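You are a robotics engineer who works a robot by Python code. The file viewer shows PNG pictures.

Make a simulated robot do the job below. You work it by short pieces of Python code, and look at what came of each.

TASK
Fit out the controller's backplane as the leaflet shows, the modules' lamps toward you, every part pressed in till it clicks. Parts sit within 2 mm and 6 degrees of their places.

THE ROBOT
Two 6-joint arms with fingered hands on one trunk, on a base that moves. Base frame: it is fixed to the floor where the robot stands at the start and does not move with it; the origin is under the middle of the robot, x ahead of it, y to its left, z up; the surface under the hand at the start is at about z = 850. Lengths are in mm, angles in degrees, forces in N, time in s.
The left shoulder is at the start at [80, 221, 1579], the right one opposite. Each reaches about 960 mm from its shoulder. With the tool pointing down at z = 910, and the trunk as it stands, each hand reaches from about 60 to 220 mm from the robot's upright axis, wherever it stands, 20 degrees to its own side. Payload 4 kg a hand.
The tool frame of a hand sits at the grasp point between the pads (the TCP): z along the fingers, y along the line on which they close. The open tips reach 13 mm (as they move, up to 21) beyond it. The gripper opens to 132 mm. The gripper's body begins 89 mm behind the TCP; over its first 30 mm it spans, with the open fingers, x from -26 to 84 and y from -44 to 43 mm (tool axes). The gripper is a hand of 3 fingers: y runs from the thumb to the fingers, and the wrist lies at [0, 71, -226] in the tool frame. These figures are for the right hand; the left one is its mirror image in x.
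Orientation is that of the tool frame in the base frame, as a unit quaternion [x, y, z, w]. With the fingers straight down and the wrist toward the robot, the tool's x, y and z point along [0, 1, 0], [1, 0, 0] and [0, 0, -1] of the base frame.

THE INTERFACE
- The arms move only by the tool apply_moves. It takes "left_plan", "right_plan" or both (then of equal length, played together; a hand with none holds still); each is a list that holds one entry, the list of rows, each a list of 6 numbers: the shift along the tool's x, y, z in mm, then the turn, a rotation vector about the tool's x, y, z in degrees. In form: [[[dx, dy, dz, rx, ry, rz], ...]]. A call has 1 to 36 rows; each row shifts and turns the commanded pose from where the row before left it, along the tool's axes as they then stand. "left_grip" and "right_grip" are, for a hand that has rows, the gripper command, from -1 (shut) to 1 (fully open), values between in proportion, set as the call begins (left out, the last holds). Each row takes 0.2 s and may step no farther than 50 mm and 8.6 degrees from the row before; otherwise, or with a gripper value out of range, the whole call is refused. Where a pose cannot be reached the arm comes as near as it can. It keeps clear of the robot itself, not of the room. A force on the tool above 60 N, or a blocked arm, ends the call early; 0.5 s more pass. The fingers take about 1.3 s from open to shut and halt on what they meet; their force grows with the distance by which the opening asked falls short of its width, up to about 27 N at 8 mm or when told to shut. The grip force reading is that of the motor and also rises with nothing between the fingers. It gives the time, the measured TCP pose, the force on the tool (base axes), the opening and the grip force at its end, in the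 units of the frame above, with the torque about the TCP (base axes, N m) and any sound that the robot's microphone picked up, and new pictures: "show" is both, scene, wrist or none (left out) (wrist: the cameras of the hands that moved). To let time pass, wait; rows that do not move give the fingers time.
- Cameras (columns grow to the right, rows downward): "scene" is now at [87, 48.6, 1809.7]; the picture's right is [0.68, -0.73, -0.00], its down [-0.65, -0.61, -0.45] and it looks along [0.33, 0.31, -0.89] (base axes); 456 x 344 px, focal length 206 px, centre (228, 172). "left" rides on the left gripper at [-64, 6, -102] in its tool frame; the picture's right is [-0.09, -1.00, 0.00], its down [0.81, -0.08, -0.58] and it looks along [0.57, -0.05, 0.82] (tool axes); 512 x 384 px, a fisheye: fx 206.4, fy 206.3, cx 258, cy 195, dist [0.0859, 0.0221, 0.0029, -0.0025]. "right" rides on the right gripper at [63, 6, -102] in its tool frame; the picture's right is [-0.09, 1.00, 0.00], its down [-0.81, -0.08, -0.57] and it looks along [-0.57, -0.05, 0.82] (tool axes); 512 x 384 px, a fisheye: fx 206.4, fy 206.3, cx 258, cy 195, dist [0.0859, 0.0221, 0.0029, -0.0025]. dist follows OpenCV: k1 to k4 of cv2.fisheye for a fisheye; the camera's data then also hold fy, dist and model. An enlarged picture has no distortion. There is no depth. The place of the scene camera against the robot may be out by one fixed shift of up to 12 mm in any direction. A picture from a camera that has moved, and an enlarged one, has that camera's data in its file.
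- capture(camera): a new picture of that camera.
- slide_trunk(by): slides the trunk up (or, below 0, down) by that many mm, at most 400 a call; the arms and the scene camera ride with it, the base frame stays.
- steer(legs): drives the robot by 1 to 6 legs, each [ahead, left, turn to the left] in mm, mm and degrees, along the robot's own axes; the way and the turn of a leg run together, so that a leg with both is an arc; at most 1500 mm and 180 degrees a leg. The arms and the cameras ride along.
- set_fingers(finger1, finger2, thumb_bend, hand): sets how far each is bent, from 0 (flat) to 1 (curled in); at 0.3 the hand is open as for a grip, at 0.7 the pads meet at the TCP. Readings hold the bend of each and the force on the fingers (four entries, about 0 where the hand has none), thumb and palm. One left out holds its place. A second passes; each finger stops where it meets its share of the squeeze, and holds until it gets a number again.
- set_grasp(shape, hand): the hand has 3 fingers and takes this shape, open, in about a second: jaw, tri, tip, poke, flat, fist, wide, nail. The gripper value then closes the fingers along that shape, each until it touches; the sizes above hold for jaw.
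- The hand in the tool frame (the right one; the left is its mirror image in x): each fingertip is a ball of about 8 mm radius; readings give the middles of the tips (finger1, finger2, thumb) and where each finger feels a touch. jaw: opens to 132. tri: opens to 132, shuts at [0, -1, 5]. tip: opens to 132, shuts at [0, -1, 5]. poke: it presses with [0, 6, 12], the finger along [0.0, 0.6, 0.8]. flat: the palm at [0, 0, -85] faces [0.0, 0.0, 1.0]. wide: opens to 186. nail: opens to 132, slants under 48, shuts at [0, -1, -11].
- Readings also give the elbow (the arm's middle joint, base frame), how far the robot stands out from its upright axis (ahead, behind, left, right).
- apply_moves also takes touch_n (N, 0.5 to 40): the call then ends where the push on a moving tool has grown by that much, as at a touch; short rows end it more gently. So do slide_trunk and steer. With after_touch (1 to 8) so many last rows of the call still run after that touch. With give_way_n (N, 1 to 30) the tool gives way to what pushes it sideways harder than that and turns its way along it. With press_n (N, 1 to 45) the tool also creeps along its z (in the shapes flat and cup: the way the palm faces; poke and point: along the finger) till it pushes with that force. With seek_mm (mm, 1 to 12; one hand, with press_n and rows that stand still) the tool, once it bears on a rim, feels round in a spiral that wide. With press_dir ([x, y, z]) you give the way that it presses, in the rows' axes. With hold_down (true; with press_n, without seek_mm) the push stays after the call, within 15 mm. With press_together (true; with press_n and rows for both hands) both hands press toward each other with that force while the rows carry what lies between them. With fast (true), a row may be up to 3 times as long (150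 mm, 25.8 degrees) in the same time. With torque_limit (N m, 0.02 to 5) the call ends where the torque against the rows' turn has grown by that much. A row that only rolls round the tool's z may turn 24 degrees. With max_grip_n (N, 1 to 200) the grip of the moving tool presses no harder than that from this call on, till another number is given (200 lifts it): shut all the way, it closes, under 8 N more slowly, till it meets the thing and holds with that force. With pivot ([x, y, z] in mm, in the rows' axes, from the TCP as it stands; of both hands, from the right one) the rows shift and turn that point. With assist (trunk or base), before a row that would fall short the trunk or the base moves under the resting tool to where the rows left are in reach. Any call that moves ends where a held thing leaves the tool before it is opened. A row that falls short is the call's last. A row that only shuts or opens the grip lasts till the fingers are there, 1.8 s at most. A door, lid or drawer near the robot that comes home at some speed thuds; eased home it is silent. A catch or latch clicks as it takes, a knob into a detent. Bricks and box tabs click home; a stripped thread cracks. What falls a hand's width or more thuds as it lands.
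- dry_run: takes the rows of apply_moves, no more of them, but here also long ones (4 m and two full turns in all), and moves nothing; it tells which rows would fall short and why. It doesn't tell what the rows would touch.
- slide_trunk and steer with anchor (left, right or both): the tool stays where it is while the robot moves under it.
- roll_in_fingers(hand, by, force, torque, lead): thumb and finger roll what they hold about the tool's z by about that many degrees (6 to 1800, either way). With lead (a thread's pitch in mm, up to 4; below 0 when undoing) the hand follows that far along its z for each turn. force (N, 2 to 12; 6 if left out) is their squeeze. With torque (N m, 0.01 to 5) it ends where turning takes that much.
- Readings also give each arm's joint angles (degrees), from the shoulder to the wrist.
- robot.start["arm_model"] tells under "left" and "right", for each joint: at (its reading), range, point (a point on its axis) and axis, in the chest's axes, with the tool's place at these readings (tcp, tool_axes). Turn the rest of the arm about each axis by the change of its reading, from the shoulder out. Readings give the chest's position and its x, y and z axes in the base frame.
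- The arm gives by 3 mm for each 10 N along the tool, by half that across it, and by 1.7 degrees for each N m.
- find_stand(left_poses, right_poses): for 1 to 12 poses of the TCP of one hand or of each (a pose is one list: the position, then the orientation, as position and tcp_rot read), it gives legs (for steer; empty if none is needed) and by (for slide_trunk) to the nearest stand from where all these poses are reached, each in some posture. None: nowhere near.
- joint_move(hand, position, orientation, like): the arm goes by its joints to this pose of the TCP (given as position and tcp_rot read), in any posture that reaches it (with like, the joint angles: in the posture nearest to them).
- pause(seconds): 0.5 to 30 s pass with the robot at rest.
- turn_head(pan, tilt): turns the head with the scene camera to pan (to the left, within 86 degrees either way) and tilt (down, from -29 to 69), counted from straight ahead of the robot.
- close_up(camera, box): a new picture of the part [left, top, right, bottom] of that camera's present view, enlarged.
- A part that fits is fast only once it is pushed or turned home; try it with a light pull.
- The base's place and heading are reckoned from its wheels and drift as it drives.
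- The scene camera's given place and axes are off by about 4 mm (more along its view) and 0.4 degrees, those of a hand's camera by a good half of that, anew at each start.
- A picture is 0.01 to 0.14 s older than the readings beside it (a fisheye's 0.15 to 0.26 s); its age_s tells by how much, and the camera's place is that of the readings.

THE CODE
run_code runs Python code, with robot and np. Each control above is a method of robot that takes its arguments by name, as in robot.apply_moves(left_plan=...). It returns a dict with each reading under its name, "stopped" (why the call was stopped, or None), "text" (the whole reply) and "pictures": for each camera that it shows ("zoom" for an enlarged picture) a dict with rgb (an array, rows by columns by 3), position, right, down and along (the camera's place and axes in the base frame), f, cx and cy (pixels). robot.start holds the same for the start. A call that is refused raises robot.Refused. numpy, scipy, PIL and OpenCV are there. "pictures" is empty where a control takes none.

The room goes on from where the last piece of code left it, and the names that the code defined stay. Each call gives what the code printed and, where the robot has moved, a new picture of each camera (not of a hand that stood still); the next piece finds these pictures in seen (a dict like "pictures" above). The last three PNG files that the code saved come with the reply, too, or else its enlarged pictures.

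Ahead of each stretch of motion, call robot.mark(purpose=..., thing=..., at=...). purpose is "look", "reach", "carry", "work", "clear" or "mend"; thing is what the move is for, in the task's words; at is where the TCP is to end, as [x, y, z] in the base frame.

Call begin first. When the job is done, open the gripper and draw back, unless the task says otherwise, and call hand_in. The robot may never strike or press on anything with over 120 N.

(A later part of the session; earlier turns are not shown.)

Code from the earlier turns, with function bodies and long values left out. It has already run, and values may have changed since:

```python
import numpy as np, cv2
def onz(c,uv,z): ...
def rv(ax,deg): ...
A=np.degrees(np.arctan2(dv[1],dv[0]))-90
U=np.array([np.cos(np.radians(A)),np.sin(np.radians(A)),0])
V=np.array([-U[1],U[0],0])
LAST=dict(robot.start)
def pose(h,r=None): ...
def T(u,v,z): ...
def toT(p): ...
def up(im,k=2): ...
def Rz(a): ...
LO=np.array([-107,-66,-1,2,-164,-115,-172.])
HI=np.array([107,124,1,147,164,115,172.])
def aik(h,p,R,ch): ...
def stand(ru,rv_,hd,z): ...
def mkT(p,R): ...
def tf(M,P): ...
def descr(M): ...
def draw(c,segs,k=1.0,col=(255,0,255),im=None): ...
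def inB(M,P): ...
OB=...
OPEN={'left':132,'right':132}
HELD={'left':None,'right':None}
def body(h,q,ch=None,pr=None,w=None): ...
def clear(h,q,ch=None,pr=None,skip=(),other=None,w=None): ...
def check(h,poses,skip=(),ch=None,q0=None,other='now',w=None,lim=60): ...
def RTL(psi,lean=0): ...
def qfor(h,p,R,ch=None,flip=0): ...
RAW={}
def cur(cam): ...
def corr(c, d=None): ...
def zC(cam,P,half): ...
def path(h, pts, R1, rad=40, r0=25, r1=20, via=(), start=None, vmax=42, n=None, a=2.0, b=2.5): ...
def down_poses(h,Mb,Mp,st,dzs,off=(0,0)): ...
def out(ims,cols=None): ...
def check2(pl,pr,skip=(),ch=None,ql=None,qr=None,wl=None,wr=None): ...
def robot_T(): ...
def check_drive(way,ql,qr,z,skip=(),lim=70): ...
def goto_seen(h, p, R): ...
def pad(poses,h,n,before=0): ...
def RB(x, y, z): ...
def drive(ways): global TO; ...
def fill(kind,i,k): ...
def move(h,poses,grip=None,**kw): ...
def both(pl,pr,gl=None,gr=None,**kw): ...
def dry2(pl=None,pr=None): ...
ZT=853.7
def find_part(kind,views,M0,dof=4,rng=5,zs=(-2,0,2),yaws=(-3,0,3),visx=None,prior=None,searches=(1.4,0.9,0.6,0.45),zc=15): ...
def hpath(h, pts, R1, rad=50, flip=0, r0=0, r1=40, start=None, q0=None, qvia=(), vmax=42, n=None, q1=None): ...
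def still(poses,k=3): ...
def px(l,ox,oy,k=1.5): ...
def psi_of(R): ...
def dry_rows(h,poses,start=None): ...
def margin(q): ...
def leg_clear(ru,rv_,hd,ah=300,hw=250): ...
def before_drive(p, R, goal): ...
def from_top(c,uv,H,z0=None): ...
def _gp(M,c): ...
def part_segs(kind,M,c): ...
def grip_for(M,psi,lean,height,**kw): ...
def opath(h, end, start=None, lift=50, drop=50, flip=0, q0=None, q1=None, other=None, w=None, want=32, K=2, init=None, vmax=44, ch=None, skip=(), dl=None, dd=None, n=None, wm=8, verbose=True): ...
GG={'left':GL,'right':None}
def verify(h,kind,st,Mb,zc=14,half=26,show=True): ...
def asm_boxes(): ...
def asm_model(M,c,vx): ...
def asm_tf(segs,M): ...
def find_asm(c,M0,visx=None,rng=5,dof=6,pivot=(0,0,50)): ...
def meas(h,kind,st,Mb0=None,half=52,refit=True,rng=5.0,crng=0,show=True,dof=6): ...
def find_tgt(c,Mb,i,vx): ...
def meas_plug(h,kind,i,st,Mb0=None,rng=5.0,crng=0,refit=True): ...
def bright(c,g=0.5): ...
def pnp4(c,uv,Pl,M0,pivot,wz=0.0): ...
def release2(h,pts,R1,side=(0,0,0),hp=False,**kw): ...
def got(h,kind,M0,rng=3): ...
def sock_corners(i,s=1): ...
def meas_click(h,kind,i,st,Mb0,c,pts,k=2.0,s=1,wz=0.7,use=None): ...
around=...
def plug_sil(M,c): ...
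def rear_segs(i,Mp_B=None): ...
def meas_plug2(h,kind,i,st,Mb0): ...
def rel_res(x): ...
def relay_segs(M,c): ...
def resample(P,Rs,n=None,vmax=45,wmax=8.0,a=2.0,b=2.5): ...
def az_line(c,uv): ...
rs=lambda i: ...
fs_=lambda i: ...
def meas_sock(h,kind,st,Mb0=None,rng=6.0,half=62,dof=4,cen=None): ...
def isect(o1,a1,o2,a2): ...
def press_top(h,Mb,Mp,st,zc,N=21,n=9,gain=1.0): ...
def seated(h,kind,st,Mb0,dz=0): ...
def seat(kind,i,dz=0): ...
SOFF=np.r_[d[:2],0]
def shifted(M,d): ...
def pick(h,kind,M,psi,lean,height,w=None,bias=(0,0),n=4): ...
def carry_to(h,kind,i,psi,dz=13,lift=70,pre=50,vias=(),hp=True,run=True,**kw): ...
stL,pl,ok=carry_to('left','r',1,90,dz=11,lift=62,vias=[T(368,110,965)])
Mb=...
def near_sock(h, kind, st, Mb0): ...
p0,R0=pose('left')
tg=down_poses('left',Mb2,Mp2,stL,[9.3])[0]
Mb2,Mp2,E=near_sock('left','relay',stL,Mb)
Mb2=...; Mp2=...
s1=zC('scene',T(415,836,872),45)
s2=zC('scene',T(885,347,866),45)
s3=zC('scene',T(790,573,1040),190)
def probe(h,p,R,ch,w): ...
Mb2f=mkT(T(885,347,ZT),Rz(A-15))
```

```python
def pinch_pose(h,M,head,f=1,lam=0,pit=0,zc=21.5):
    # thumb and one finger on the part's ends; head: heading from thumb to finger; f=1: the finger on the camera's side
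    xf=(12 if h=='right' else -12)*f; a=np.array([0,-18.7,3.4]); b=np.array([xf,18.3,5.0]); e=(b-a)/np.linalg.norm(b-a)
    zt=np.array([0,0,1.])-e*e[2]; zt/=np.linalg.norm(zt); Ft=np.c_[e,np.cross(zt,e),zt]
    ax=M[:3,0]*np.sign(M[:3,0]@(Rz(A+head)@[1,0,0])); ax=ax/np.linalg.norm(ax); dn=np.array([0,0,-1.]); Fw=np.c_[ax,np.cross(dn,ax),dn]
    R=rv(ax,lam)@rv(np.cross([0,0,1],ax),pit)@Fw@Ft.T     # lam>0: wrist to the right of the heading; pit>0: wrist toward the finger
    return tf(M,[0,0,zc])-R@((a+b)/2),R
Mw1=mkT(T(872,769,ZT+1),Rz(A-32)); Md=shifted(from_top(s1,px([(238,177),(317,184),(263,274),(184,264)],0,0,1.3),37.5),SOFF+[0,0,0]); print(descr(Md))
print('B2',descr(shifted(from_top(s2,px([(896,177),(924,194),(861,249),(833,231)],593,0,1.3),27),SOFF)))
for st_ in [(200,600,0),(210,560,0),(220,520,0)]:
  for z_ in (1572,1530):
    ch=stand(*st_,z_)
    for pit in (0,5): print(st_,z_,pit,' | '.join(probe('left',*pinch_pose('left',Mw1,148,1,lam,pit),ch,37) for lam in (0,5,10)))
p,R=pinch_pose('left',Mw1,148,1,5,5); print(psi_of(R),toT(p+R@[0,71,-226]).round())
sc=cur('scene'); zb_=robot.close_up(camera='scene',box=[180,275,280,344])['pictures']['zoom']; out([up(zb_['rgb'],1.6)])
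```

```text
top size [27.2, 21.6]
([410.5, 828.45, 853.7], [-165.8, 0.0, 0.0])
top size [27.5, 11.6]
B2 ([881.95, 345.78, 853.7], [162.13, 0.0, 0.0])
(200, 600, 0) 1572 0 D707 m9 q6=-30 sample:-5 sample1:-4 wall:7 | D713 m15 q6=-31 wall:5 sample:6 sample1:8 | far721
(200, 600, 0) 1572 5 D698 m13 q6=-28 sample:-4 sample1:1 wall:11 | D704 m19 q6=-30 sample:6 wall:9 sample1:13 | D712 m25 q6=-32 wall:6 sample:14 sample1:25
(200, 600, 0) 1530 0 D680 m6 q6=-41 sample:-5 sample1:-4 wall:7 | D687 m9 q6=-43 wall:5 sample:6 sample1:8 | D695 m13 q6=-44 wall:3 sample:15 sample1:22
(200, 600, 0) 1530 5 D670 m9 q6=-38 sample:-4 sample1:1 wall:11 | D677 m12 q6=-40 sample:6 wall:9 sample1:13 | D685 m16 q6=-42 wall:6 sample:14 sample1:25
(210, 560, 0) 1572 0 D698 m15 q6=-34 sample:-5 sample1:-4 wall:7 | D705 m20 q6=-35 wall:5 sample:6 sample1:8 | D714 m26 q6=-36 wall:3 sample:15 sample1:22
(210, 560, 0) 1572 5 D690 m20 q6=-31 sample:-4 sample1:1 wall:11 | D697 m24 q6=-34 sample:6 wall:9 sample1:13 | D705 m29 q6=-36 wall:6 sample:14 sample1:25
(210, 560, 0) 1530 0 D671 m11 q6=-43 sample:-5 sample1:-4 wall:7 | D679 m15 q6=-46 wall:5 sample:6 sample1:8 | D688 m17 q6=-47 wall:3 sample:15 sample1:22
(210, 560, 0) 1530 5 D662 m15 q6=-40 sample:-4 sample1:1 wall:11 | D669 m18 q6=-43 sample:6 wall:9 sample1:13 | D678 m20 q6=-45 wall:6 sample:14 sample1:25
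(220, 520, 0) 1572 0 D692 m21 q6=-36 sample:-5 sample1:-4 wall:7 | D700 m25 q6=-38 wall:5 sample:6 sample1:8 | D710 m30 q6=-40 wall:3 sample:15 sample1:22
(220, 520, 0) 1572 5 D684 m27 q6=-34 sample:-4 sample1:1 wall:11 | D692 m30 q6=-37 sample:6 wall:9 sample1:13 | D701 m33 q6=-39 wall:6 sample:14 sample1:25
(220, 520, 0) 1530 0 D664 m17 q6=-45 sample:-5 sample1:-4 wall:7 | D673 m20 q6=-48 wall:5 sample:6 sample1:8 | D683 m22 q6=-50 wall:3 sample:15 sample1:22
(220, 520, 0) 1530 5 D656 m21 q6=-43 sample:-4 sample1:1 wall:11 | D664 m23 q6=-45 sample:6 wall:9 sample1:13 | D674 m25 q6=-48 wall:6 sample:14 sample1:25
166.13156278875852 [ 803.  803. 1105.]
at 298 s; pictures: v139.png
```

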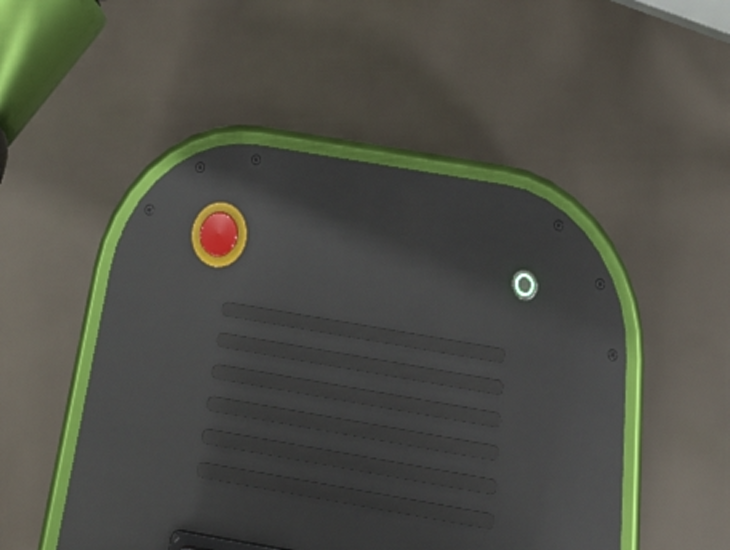

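```python
import inspect
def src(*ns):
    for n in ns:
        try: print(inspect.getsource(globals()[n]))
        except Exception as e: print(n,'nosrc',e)
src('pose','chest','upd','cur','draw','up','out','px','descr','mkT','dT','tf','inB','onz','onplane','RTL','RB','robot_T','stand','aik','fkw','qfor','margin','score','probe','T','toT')
```

```text
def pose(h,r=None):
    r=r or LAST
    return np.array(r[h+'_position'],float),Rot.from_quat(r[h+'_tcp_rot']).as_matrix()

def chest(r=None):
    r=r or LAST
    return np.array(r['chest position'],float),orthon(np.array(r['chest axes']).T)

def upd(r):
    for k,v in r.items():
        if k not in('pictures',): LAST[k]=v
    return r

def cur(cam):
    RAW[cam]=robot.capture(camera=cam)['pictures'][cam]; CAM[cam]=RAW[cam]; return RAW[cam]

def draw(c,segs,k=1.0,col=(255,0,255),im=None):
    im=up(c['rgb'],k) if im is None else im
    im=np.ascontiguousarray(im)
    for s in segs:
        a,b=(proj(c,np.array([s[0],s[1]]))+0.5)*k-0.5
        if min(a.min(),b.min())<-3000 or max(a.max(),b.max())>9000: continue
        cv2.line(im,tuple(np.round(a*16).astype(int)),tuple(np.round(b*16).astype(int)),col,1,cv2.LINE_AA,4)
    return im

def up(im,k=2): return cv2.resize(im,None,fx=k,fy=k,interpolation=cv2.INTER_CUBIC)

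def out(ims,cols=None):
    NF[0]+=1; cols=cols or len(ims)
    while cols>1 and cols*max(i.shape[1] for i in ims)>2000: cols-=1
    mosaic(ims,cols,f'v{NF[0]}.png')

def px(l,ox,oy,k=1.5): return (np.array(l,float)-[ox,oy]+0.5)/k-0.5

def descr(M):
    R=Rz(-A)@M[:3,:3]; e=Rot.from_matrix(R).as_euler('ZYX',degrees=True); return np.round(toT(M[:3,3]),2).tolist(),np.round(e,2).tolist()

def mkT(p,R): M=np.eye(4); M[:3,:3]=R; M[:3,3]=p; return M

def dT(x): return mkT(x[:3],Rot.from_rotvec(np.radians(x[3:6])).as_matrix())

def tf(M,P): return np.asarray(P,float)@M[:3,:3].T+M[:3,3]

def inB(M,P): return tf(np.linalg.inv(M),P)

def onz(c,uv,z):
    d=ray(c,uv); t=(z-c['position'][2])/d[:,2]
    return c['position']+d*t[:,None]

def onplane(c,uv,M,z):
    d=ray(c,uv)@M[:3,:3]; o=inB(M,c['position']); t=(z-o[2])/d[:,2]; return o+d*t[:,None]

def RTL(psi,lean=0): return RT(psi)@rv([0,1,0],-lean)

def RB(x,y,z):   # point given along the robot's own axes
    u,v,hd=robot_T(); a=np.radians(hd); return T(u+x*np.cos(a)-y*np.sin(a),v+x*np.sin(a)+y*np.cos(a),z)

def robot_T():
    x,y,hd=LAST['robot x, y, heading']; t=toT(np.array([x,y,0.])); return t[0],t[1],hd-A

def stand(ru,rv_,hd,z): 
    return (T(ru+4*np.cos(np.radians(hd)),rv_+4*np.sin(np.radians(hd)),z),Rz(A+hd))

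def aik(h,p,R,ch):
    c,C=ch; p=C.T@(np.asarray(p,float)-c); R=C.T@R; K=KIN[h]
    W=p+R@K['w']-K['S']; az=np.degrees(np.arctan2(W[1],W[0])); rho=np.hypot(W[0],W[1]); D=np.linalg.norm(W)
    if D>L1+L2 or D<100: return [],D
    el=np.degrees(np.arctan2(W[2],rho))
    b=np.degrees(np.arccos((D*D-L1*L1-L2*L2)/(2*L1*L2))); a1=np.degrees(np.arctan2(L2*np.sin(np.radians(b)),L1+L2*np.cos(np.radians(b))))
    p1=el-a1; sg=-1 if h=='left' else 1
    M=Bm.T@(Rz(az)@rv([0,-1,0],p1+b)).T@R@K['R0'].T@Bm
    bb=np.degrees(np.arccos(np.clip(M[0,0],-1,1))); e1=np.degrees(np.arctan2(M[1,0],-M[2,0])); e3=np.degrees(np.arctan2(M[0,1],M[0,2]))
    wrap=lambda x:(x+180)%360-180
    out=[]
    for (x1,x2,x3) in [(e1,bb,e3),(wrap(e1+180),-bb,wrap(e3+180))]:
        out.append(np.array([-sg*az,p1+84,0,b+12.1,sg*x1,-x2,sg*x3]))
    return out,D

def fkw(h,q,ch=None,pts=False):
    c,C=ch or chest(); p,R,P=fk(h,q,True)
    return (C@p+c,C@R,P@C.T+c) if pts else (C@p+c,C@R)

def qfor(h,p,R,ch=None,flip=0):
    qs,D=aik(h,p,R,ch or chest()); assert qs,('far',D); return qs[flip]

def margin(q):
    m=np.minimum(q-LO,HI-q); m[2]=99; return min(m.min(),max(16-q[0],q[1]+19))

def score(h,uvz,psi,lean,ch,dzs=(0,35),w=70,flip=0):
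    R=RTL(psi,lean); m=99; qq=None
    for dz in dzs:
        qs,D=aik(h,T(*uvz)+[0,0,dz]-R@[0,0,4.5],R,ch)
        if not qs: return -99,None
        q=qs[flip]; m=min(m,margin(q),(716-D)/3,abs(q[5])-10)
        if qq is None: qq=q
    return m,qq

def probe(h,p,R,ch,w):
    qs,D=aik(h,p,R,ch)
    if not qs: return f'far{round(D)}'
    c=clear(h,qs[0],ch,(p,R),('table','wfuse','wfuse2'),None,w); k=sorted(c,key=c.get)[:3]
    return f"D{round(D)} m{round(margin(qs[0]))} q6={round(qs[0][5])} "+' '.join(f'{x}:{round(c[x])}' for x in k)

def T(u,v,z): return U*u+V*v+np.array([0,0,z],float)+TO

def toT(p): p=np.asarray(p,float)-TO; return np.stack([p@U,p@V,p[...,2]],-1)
at 298 s; pictures: none, as the robot has not moved
```

```python
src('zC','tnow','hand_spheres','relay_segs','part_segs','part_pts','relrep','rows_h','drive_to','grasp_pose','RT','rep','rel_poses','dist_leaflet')
print({k:np.round(v).tolist() for k,v in OB.items()})
for k in ['Md','Mb1f','Mw1']: print(k,descr(globals()[k]))
c=cur('scene'); out([up(c['rgb'],3)])
```

```text
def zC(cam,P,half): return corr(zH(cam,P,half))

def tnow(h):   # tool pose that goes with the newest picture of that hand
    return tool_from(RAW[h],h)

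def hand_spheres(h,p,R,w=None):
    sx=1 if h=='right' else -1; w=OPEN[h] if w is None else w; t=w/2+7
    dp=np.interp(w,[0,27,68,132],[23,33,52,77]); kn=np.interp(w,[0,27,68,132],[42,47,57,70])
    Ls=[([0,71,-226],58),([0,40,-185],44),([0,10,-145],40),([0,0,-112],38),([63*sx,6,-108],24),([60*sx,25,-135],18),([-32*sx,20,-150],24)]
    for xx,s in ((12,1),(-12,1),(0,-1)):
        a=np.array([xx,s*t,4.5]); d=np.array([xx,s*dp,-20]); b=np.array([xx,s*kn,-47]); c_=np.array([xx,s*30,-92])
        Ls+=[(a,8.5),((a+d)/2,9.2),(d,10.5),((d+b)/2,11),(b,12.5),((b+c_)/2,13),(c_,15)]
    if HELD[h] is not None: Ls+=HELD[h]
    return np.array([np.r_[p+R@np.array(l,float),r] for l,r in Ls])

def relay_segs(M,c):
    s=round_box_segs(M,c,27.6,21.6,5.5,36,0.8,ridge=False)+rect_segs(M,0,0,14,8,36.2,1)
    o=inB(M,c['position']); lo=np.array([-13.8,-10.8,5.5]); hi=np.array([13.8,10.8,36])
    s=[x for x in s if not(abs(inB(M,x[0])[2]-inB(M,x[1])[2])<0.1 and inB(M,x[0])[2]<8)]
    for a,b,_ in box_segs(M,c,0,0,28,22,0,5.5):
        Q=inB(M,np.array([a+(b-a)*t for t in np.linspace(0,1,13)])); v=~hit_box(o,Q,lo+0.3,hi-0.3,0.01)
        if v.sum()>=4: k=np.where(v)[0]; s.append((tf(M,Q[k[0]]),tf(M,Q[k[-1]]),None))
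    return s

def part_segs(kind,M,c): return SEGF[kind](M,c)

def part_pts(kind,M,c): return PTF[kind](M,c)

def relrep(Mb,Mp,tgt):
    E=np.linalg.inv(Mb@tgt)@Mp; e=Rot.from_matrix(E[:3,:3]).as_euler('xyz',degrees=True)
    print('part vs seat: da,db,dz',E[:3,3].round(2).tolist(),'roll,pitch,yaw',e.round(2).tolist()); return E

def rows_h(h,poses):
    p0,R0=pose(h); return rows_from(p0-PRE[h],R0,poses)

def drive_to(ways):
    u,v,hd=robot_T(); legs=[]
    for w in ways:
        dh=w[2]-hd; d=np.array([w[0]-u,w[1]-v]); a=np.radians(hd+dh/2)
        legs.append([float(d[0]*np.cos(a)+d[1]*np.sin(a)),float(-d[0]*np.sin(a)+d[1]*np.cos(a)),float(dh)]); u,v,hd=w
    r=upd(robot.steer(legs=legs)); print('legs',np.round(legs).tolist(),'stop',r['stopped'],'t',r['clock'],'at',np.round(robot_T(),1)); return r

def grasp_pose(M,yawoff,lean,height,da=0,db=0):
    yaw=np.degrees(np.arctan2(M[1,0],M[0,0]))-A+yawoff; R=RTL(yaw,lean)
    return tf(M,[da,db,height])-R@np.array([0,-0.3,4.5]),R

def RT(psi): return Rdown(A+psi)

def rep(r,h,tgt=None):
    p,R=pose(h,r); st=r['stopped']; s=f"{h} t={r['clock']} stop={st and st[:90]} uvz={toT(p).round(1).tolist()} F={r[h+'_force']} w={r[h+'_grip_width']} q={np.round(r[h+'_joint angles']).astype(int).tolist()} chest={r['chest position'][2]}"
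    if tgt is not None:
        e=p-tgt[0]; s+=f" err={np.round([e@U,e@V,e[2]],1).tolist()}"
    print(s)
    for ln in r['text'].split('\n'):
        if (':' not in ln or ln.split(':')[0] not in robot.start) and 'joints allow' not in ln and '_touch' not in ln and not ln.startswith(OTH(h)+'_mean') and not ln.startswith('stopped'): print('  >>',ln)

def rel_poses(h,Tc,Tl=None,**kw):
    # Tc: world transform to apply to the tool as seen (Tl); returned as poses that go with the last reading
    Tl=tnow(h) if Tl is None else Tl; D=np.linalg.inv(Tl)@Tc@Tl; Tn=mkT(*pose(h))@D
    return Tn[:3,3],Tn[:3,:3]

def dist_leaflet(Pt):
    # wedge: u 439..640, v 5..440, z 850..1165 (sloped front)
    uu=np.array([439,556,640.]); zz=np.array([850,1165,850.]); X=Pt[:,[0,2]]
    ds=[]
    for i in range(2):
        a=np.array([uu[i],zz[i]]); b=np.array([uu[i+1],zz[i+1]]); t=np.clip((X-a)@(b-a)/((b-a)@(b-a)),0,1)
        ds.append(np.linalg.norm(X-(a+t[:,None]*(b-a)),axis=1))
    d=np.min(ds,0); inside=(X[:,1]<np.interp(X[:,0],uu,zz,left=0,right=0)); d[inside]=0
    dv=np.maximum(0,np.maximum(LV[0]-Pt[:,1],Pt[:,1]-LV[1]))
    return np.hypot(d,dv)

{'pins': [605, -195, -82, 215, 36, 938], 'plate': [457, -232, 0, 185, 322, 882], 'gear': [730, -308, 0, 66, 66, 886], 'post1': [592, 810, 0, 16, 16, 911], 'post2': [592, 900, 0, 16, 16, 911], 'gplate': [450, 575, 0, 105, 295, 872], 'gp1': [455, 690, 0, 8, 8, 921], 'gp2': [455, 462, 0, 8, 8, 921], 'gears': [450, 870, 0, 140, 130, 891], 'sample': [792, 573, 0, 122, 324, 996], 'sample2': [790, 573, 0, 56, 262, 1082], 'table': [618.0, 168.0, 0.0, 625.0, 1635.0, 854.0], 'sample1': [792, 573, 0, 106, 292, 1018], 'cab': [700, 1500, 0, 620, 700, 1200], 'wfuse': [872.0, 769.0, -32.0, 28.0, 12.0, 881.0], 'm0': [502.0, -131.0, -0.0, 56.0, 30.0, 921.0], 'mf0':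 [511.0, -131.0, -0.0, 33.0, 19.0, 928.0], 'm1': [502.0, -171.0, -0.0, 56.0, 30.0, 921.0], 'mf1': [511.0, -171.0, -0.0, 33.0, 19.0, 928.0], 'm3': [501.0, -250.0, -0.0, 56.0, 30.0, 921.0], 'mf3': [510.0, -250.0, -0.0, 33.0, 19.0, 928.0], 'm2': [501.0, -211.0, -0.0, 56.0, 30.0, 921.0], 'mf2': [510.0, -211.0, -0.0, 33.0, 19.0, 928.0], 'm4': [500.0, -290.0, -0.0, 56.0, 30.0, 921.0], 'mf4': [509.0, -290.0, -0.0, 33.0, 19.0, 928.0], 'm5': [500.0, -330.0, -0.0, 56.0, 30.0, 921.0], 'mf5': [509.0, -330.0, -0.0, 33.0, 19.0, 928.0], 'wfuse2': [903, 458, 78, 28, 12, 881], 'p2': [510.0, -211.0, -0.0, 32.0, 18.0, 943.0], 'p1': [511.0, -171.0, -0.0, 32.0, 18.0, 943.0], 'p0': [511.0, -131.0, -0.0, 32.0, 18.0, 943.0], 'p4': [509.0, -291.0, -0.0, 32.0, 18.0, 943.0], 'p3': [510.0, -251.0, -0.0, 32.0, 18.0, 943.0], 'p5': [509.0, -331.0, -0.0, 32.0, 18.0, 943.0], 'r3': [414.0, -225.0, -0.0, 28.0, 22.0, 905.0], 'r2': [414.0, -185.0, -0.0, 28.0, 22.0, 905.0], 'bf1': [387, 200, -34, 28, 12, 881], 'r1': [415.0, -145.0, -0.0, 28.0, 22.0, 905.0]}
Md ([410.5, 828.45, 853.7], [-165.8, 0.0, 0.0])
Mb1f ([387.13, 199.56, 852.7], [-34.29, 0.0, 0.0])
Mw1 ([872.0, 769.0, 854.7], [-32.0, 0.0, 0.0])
at 298 s; pictures: v140.png
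```

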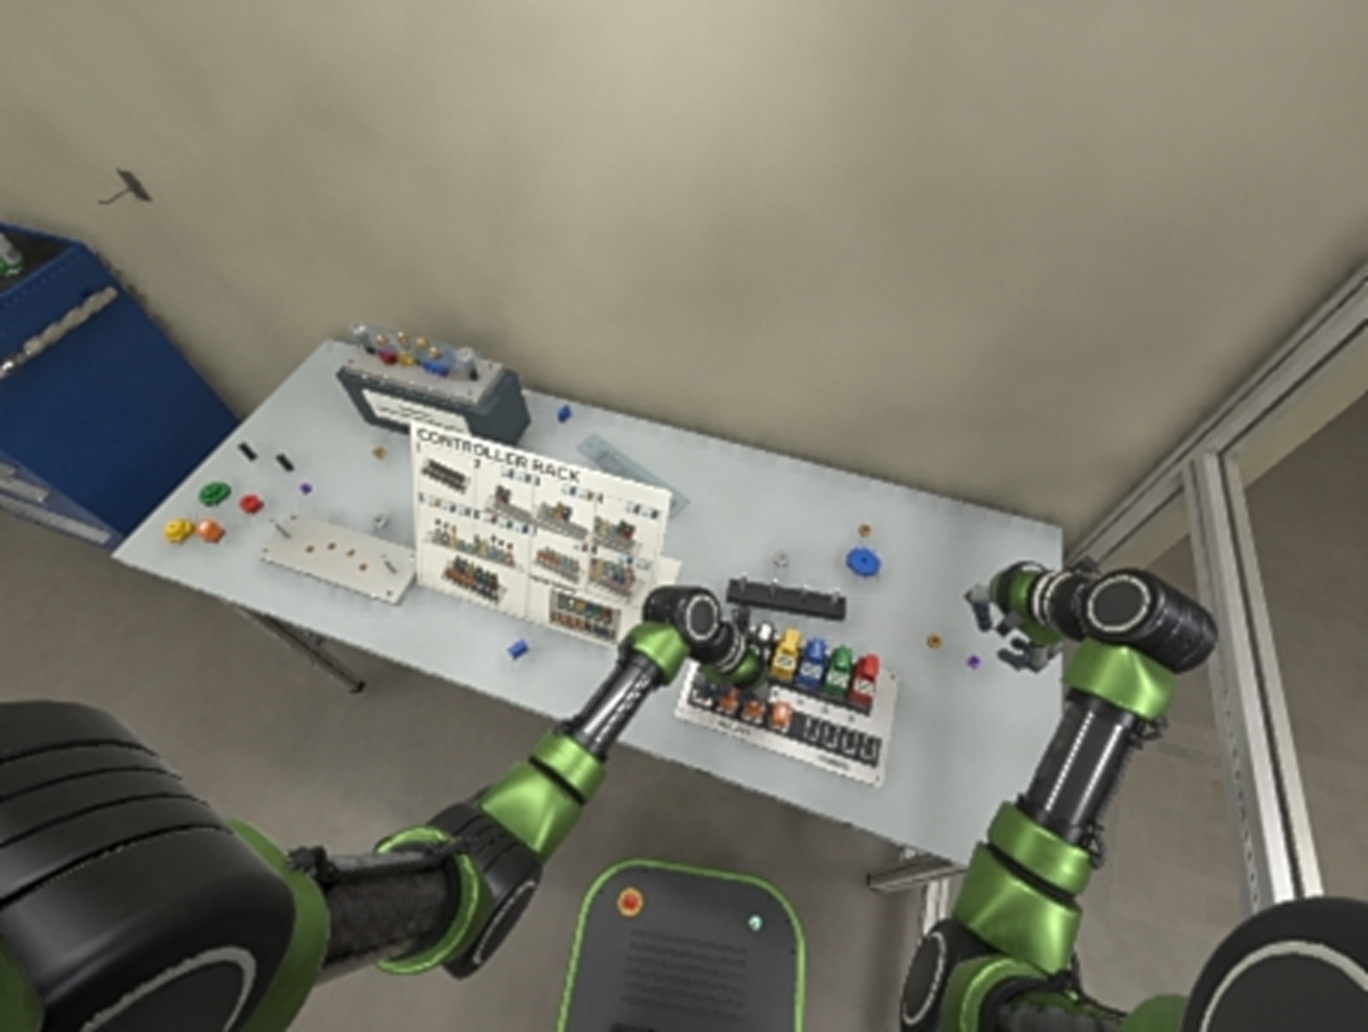

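```python
r1=robot.close_up(camera='scene',box=[165,165,225,220])['pictures']['zoom']
r2=robot.close_up(camera='scene',box=[105,100,205,175])['pictures']['zoom']
r3=robot.close_up(camera='scene',box=[220,195,305,265])['pictures']['zoom']
print(r1['rgb'].shape)
out([up(r1['rgb'],2.2),up(r2['rgb'],2),up(r3['rgb'],2)],2)
```

```text
(344, 456, 3)
at 298 s; pictures: none, as the robot has not moved
```

```python
out([up(r1['rgb'],2),up(r2['rgb'],2),up(r3['rgb'],2)],2)
```

```text
at 298 s; pictures: v142.png
```

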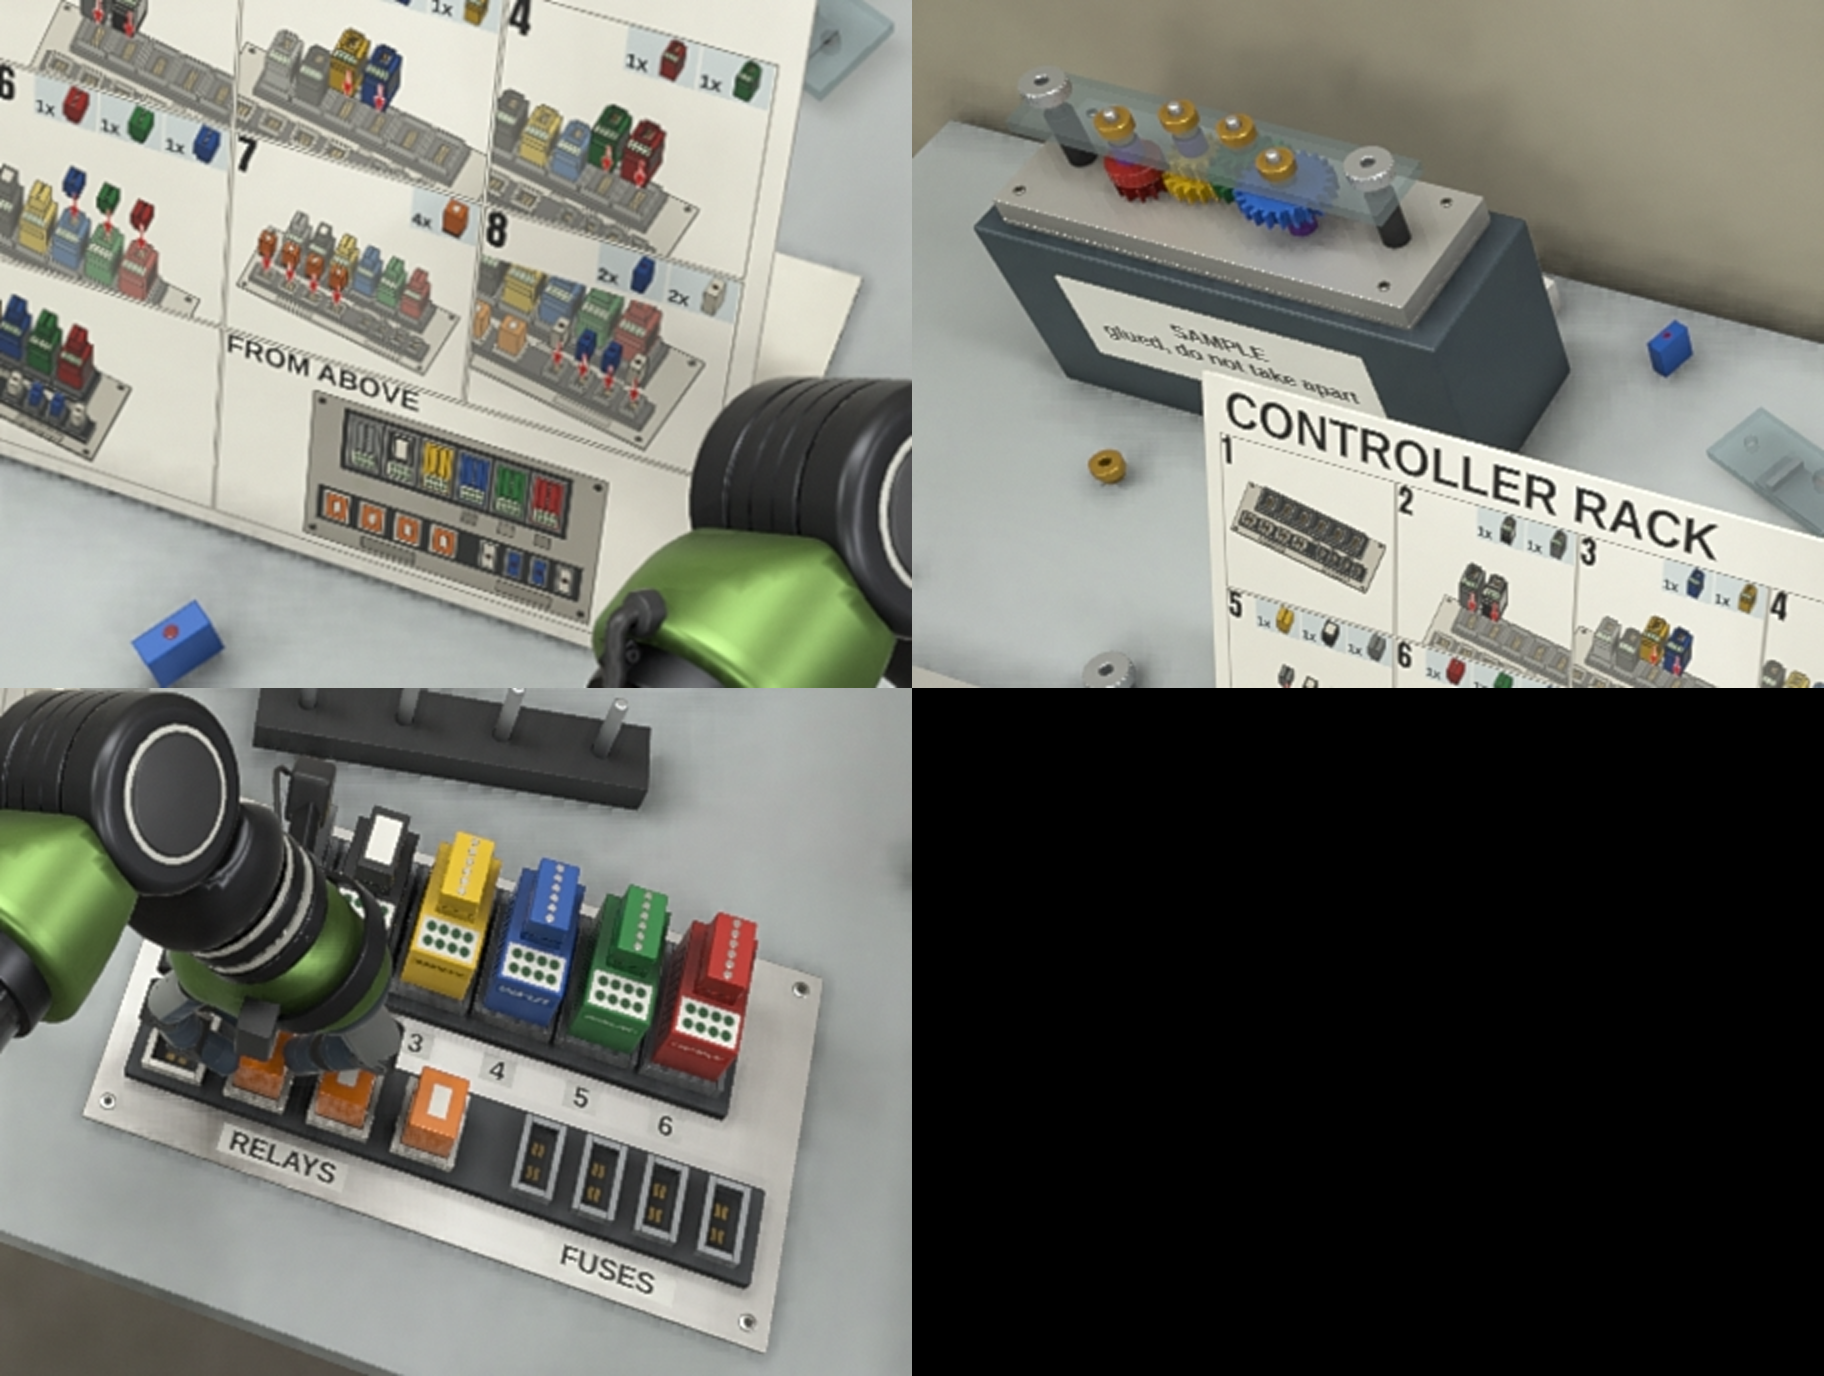

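```python
print(LO,HI)
SD=(-10,620,0); zc_=LAST['chest position'][2]
chD=stand(*SD,zc_)
pg,Rg=grip_for(Md,284,0,33); print(toT(pg),psi_of(Rg))
for dz in (0,60,110): print(dz,probe('right',pg+[0,0,dz],Rg,chD,36),qfor('right',pg+[0,0,dz],Rg,chD).round())
pr_,Rr_=before_drive(pg+[0,0,105],Rg,SD); print(toT(pr_))
qrD=qfor('right',pg+[0,0,105],Rg,chD); qrD0=qfor('right',pg,Rg,chD)
for (x,y,z,ps) in [(330,400,1120,160),(360,400,1120,160),(340,430,1130,165),(380,380,1130,160),(400,400,1130,160)]:
    p=T(SD[0]+x,SD[1]+y,z); R=RTL(ps,0); q=qfor('left',p,R,chD)
    c=clear('left',q,chD,(p,R),other=np.vstack([body('right',qrD,chD),body('right',qrD0,chD)]))
    print((x,y,z,ps),q.round(),round(margin(q)),{k:round(v) for k,v in c.items() if v<120})
# W1 stand
SW=(215,540,0); chW=stand(*SW,zc_)
pw,Rw=pinch_pose('left',Mw1,148,1,6.5,5); print(toT(pw),psi_of(Rw))
for dz in (0,60,150,250): print(dz,probe('left',pw+[0,0,dz],Rw,chW,37),qfor('left',pw+[0,0,dz],Rw,chW).round())
```

```text
[-107.  -66.   -1.    2. -164. -115. -172.] [107. 124.   1. 147. 164. 115. 172.]
[410.6 828.2 891.2] 284.19543812852305
0 D685 m47 q6=-58 gears:-13 gplate:67 gp1:80 [-45.  25.   0.  49.  41. -58. 103.]
60 D646 m47 q6=-68 gears:47 gplate:100 gp1:104 [-45.  21.   0.  65.  37. -68. 112.]
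110 D617 m40 q6=-75 gears:97 gp1:129 gplate:139 [-45.  20.   0.  75.  35. -75. 118.]
[381.1  72.7 996.2]
(330, 400, 1120, 160) [  48.  -11.    0.  133.   37. -101.  127.] 8 {'cab': 68}
(360, 400, 1120, 160) [ 44.  -8.   0. 130.  36. -99. 130.] 11 {'cab': 54}
(340, 430, 1130, 165) [  50.   -7.    0.  130.   36. -101.  130.] 12 {'cab': 49}
(380, 380, 1130, 160) [ 38.  -7.   0. 130.  33. -98. 135.] 12 {'cab': 73, 'other': 118}
(400, 400, 1130, 160) [ 39.  -3.   0. 126.  34. -98. 134.] 16 {'cab': 55}
[870.5 763.8 881.1] 166.14975174250432
0 D697 m29 q6=-36 wall:8 sample:9 sample1:16 [  5.  28.   0.  42.  31. -36. 143.]
60 D658 m19 q6=-48 wall:8 sample:14 sample1:30 [  5.  23.   0.  60.  24. -48. 153.]
150 D607 m12 q6=-63 wall:8 sample:31 sample1:32 [  5.  21.   0.  78.  20. -63. 160.]
250 D560 m7 q6=-77 wall:8 sample2:66 sample1:108 [  5.  24.   0.  90.  18. -77. 165.]
at 298 s; pictures: none, as the robot has not moved
```

```python
hd=robot_T()[2]
pL=RB(385,365,1130); RL=RTL(160+hd,0); p0,R0=pose('left')
print(toT(pL))
OPEN['left']=26
pl=release2('left',[p0+[0,0,75],(p0+pL)/2*[1,1,0]+[0,0,1080],pL],RL,side=(0,1.6),hp=True,r0=45,r1=10,rad=45)
n=len(pl); print(n)
pr0=hpath('right',[pr_+[0,0,45]+(pose('right')[0]-pr_)*[0.35,0.35,0],pr_],Rr_,r0=0,r1=10,rad=60)
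print(len(pr0))
N=max(n,len(pr0)+6)
pl=pad(pl,'left',N); pr=pad(pr0,'right',N,before=N-len(pr0))
Ql,Qr=check2(pl,pr,wr=36); dry2(pl,pr)
check_drive([robot_T(),(-10,-40,0),SD],Ql[-1],Qr[-1],zc_)
print([leg_clear(*s) for s in [(-10,-40,0),SD]])
```

```text
[ 317.7  220.5 1130. ]
16
15
left rows 21 bad [] end q [34.0, -7.0, 0.0, 131.0, 32.0, -96.0, 137.0] minmargin 6.7 {'plate': (8, 0), 'table': (36, 0), 'm0': (38, 0), 'mf0': (59, 0), 'm1': (48, 0), 'm2': (51, 0), 'p1': (51, 0), 'p0': (47, 0), 'r3': (30, 0), 'r2': (-3, 0), 'r1': (0, 0)}
right rows 21 bad [] end q [-44.0, 21.0, 0.0, 73.0, 35.0, -74.0, 116.0] minmargin 12.0 {'leaf': (51, 17)}
['every row is in reach']
{('r', 'leaf'): (26, [-10.0, -40.0, 0.0]), ('r', 'gp2'): (64, [-10.0, 262.0, 0.0]), ('r', 'gp1'): (64, [-10.0, 510.0, 0.0])}
[(np.float64(279.4915184621382), np.float64(415.0)), (np.float64(61.83136719008381), np.float64(1075.0))]
at 298 s; pictures: scene
```

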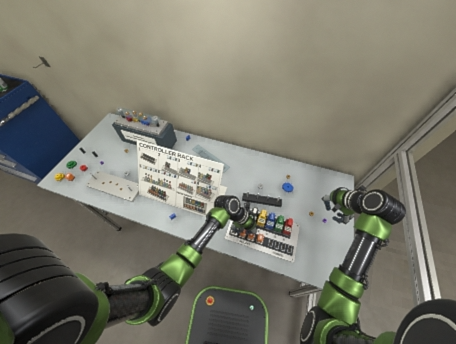

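```python
pr_,Rr_=before_drive(pg+[0,0,105]-U*25,Rg,SD)
pr0=hpath('right',[pr_+[0,0,45]+(pose('right')[0]-pr_)*[0.35,0.35,0],pr_],Rr_,r0=0,r1=10,rad=60)
N=max(n,len(pr0)+6); pl=pad(pl[:n],'left',N); pr=pad(pr0,'right',N,before=N-len(pr0))
Ql,Qr=check2(pl,pr,wr=36); check_drive([robot_T(),(-10,-40,0),SD],Ql[-1],Qr[-1],zc_)
robot.mark(purpose='clear',thing='relay in its socket',at=[float(x) for x in pL])
r=both(pl,pr,gl=26,gr=36)
if not r['stopped']:
    robot.mark(purpose='reach',thing='last relay',at=[float(x) for x in pg])
    r=drive([(-10,-40,0),SD])
```

```text
left rows 21 bad [] end q [34.0, -7.0, 0.0, 131.0, 32.0, -96.0, 137.0] minmargin 6.7 {'plate': (8, 0), 'table': (36, 0), 'm0': (38, 0), 'mf0': (59, 0), 'm1': (48, 0), 'm2': (51, 0), 'p1': (51, 0), 'p0': (47, 0), 'r3': (30, 0), 'r2': (-3, 0), 'r1': (0, 0)}
right rows 21 bad [] end q [-46.0, 18.0, 0.0, 78.0, 34.0, -74.0, 119.0] minmargin 11.7 {}
{('r', 'leaf'): (49, [-10.0, -40.0, 0.0])}
left t=303.2 stop=None uvz=[318.5, 219.4, 1130.3] F=[0.1, -0.6, 0.5] w=26.3 q=[34, -8, 0, 132, 31, -97, 138] chest=1572.4 err=[0.7, -1.1, 0.3]
right t=303.2 stop=None uvz=[357.6, 70.4, 997.5] F=[1.1, -0.2, -0.2] w=35.4 q=[-47, 17, 0, 79, 34, -75, 120] chest=1572.4 err=[1.0, 2.2, 1.3]
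legs [[0.0, 169.0, -10.0], [0.0, 660.0, 0.0]] stop None t 308.6 at [-11.7 589.3   0. ]
now [-11.7 611.6   0. ]
at 309 s; pictures: scene, right, left
```

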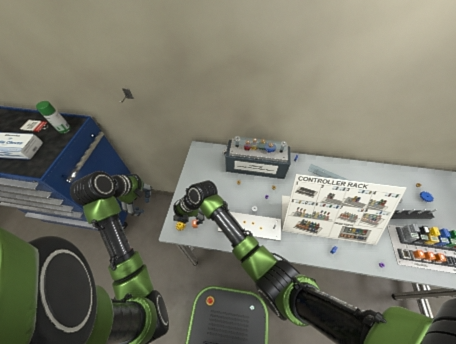

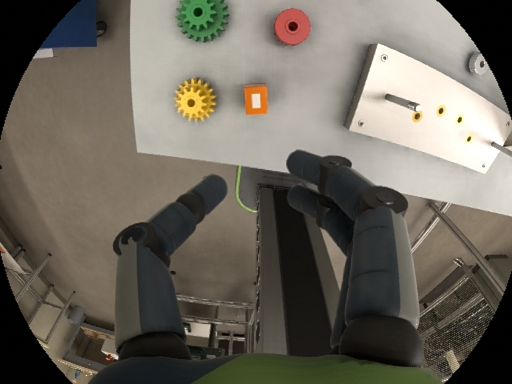

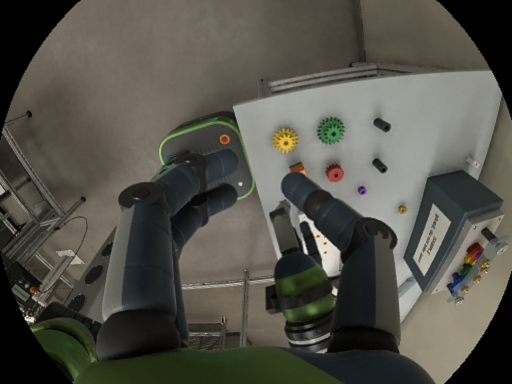

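```python
h='right'; cur(h); c0=RAW[h]
P=onz(corr(c0) if False else c0,np.array([[256.,100.]]),ZT+36)[0]; print(toT(P))
c=zC(h,P-[0,0,15],40); M0=Md.copy(); M0[:2,3]=P[:2]
Md2=find_part('relay',c,M0,dof=4,rng=6,zc=18,zs=(-3,-1.5,0,1.5,3),yaws=(-6,-3,0,3,6)); print(descr(Md2))
cw=zC(h,P-[0,0,15]+V*30,85)
cur('left'); cl=zC('left',T(860,760,880),110)
out([draw(c,part_segs('relay',Md2,c),1.5),up(cw['rgb'],1.5),up(cl['rgb'],1.8)],2)
print(toT(onz(c0,np.array([[196.,100.],[216,100.]]),ZT+12)))
```

```text
[415.4 825.7 889.7]
fit [(218, 0)] med 0.088 inl 1.0
([416.9, 825.48, 855.49], [-168.58, 0.0, 0.0])
[[403.6 891.6 865.7]
 [405.8 869.1 865.7]]
at 309 s; pictures: v143.png
```

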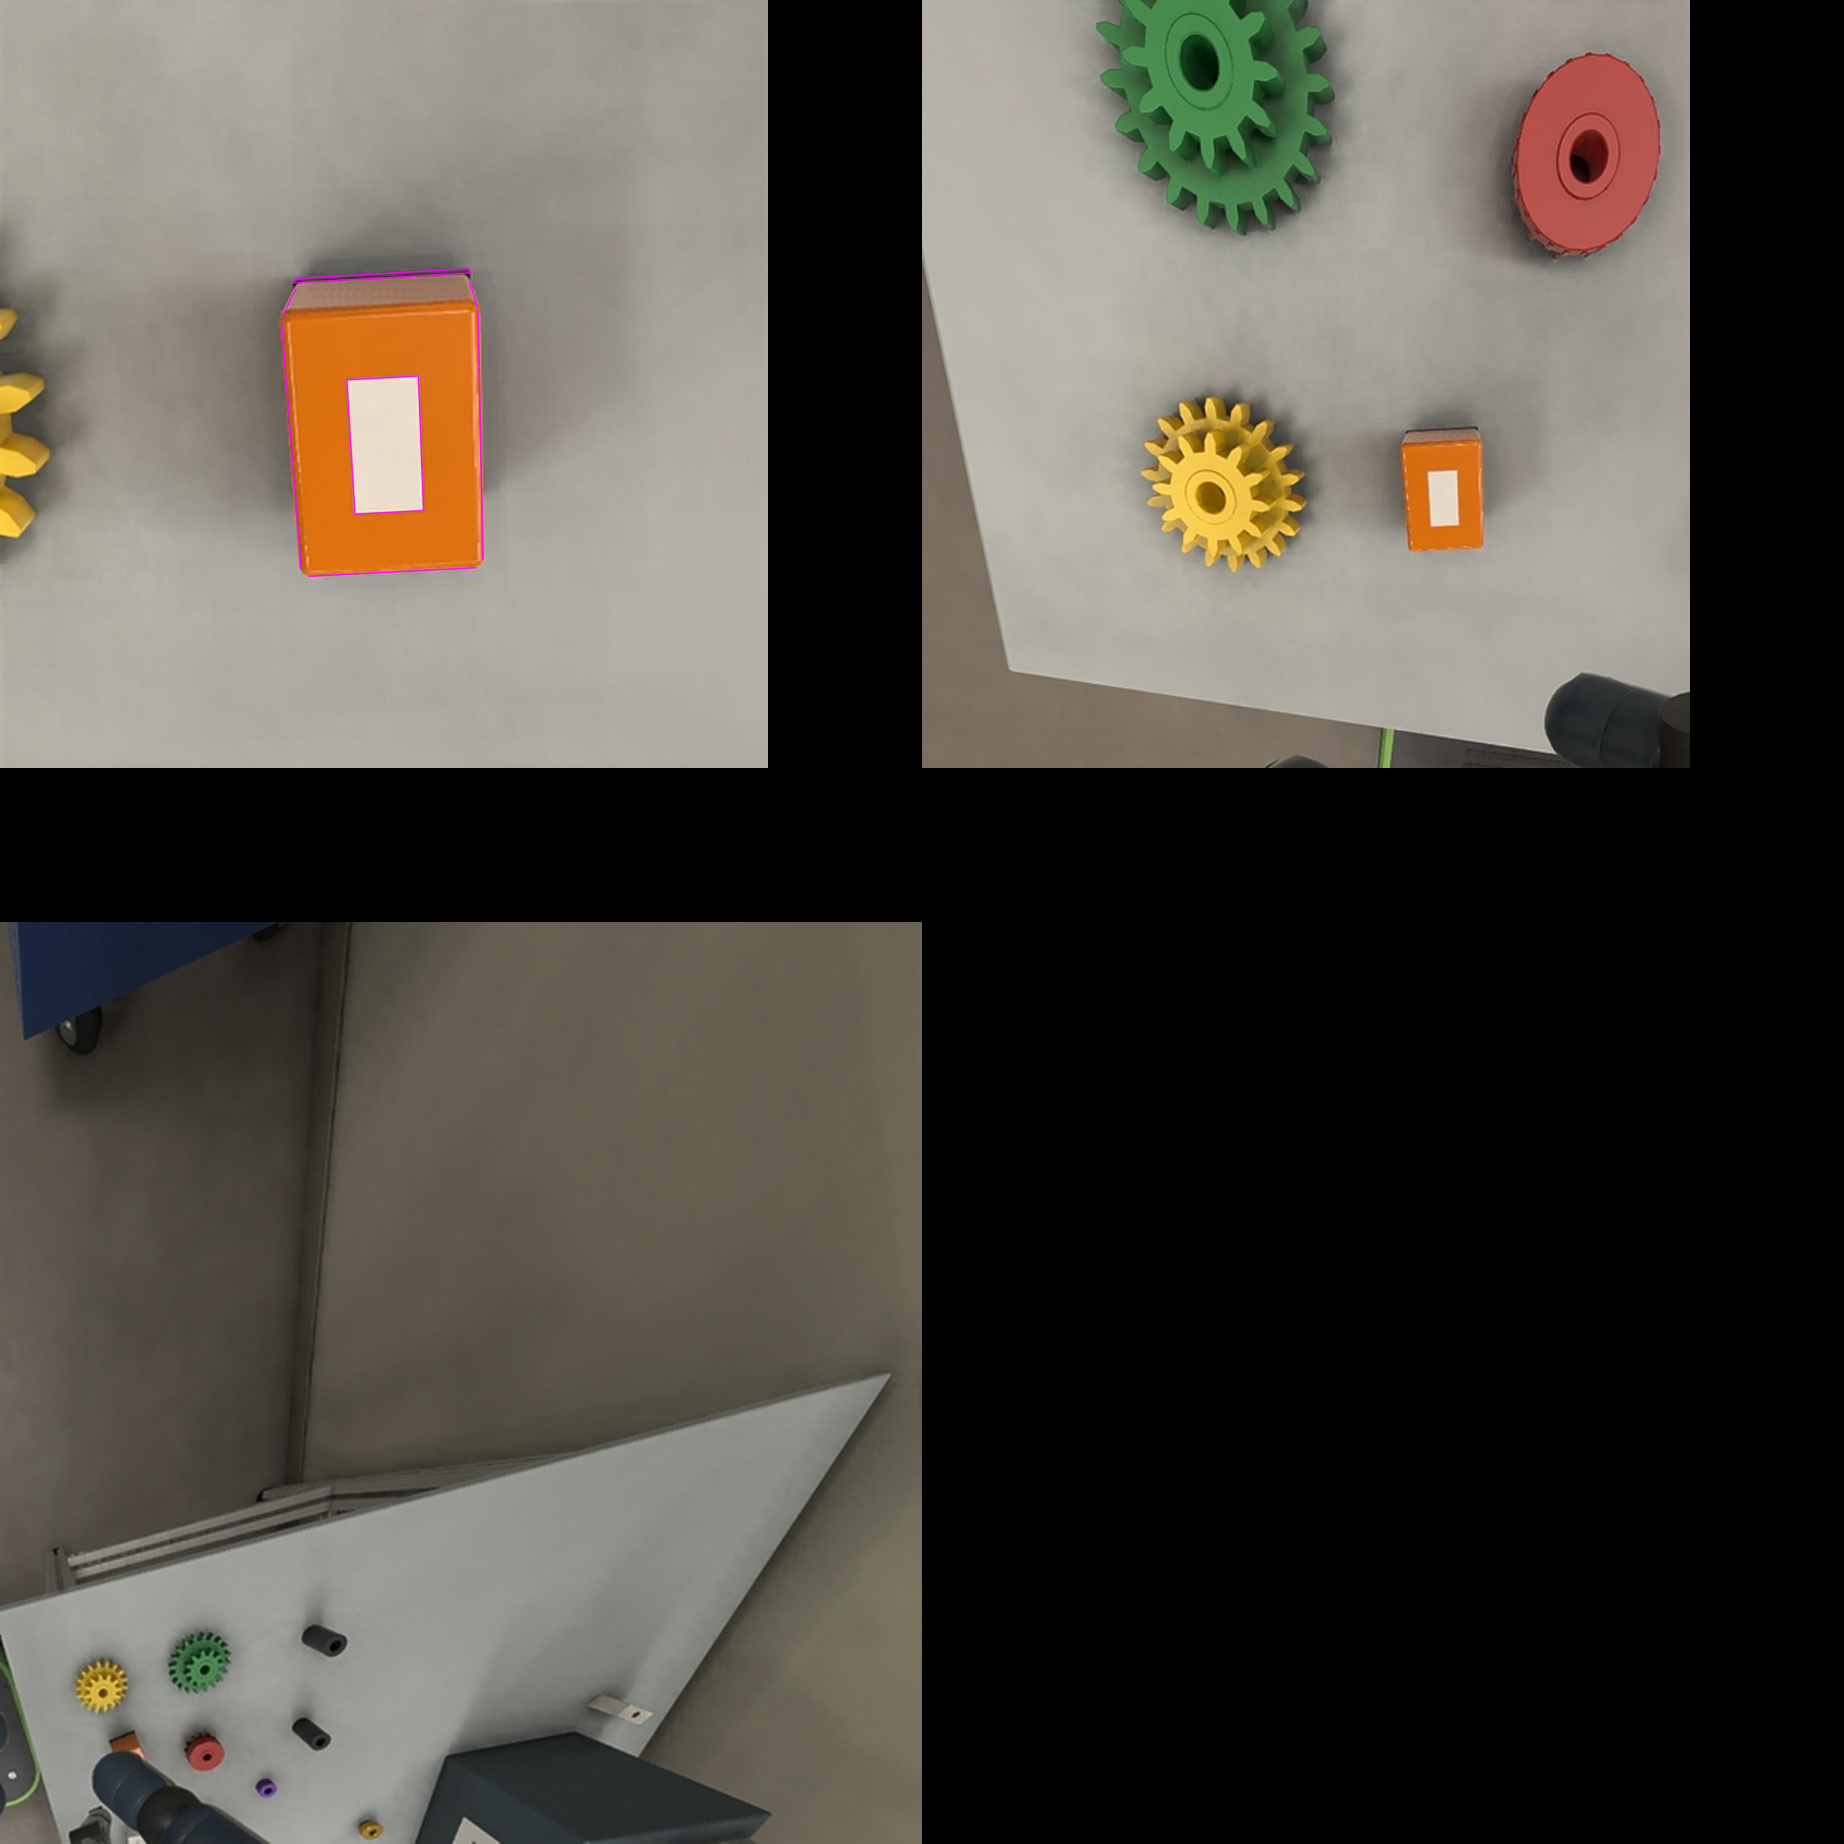

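```python
Md2[2,3]=854.7
pa,Ra=grip_for(Md2,281,0,33); print(toT(pa),psi_of(Ra))
pa1,Ra1=goto_seen('right',pa,Ra)
ps_=still(path('right',[pa1+[0,0,35],pa1],Ra1,r0=0,r1=25,rad=20),2); check('right',ps_,lim=40,w=36); print(dry_rows('right',ps_))
robot.mark(purpose='reach',thing='last relay',at=[float(x) for x in pa1])
r=move('right',ps_)
M2,im=around('right','relay',Md2,rng=3.5); pa,Ra=grip_for(M2,281,0,33); pa1,Ra1=goto_seen('right',pa,Ra); d=pa1-pose('right')[0]; print('last step',d.round(1)); out([im])
```

```text
[417.  825.2 892.2] 281.4215379596569
right rows 7 bad [] end q [-45.0, 27.0, 0.0, 46.0, 40.0, -56.0, 105.0] minmargin 42.5 {'gears': (-11, 4), 'table': (26, 4)}
([], '')
right t=310.3 stop=None uvz=[418.5, 824.1, 891.0] F=[-0.4, -0.6, -0.2] w=35.4 q=[-45, 25, 0, 49, 40, -56, 106] chest=1571.4 err=[1.4, -0.3, -2.0]
  >> right_mean force: [0.01, -0.05, -0.3]
fit [(346, 0)] med 0.056 inl 0.96
([417.01, 826.57, 854.55], [-169.28, 0.0, 0.0])
tips in part [[-12.3, 27.0, 31.9], [11.5, 27.8, 32.8], [0.2, -25.7, 33.6]]
last step [-0.8  0.8 -0.3]
at 310 s; pictures: scene, right, v144.png
```

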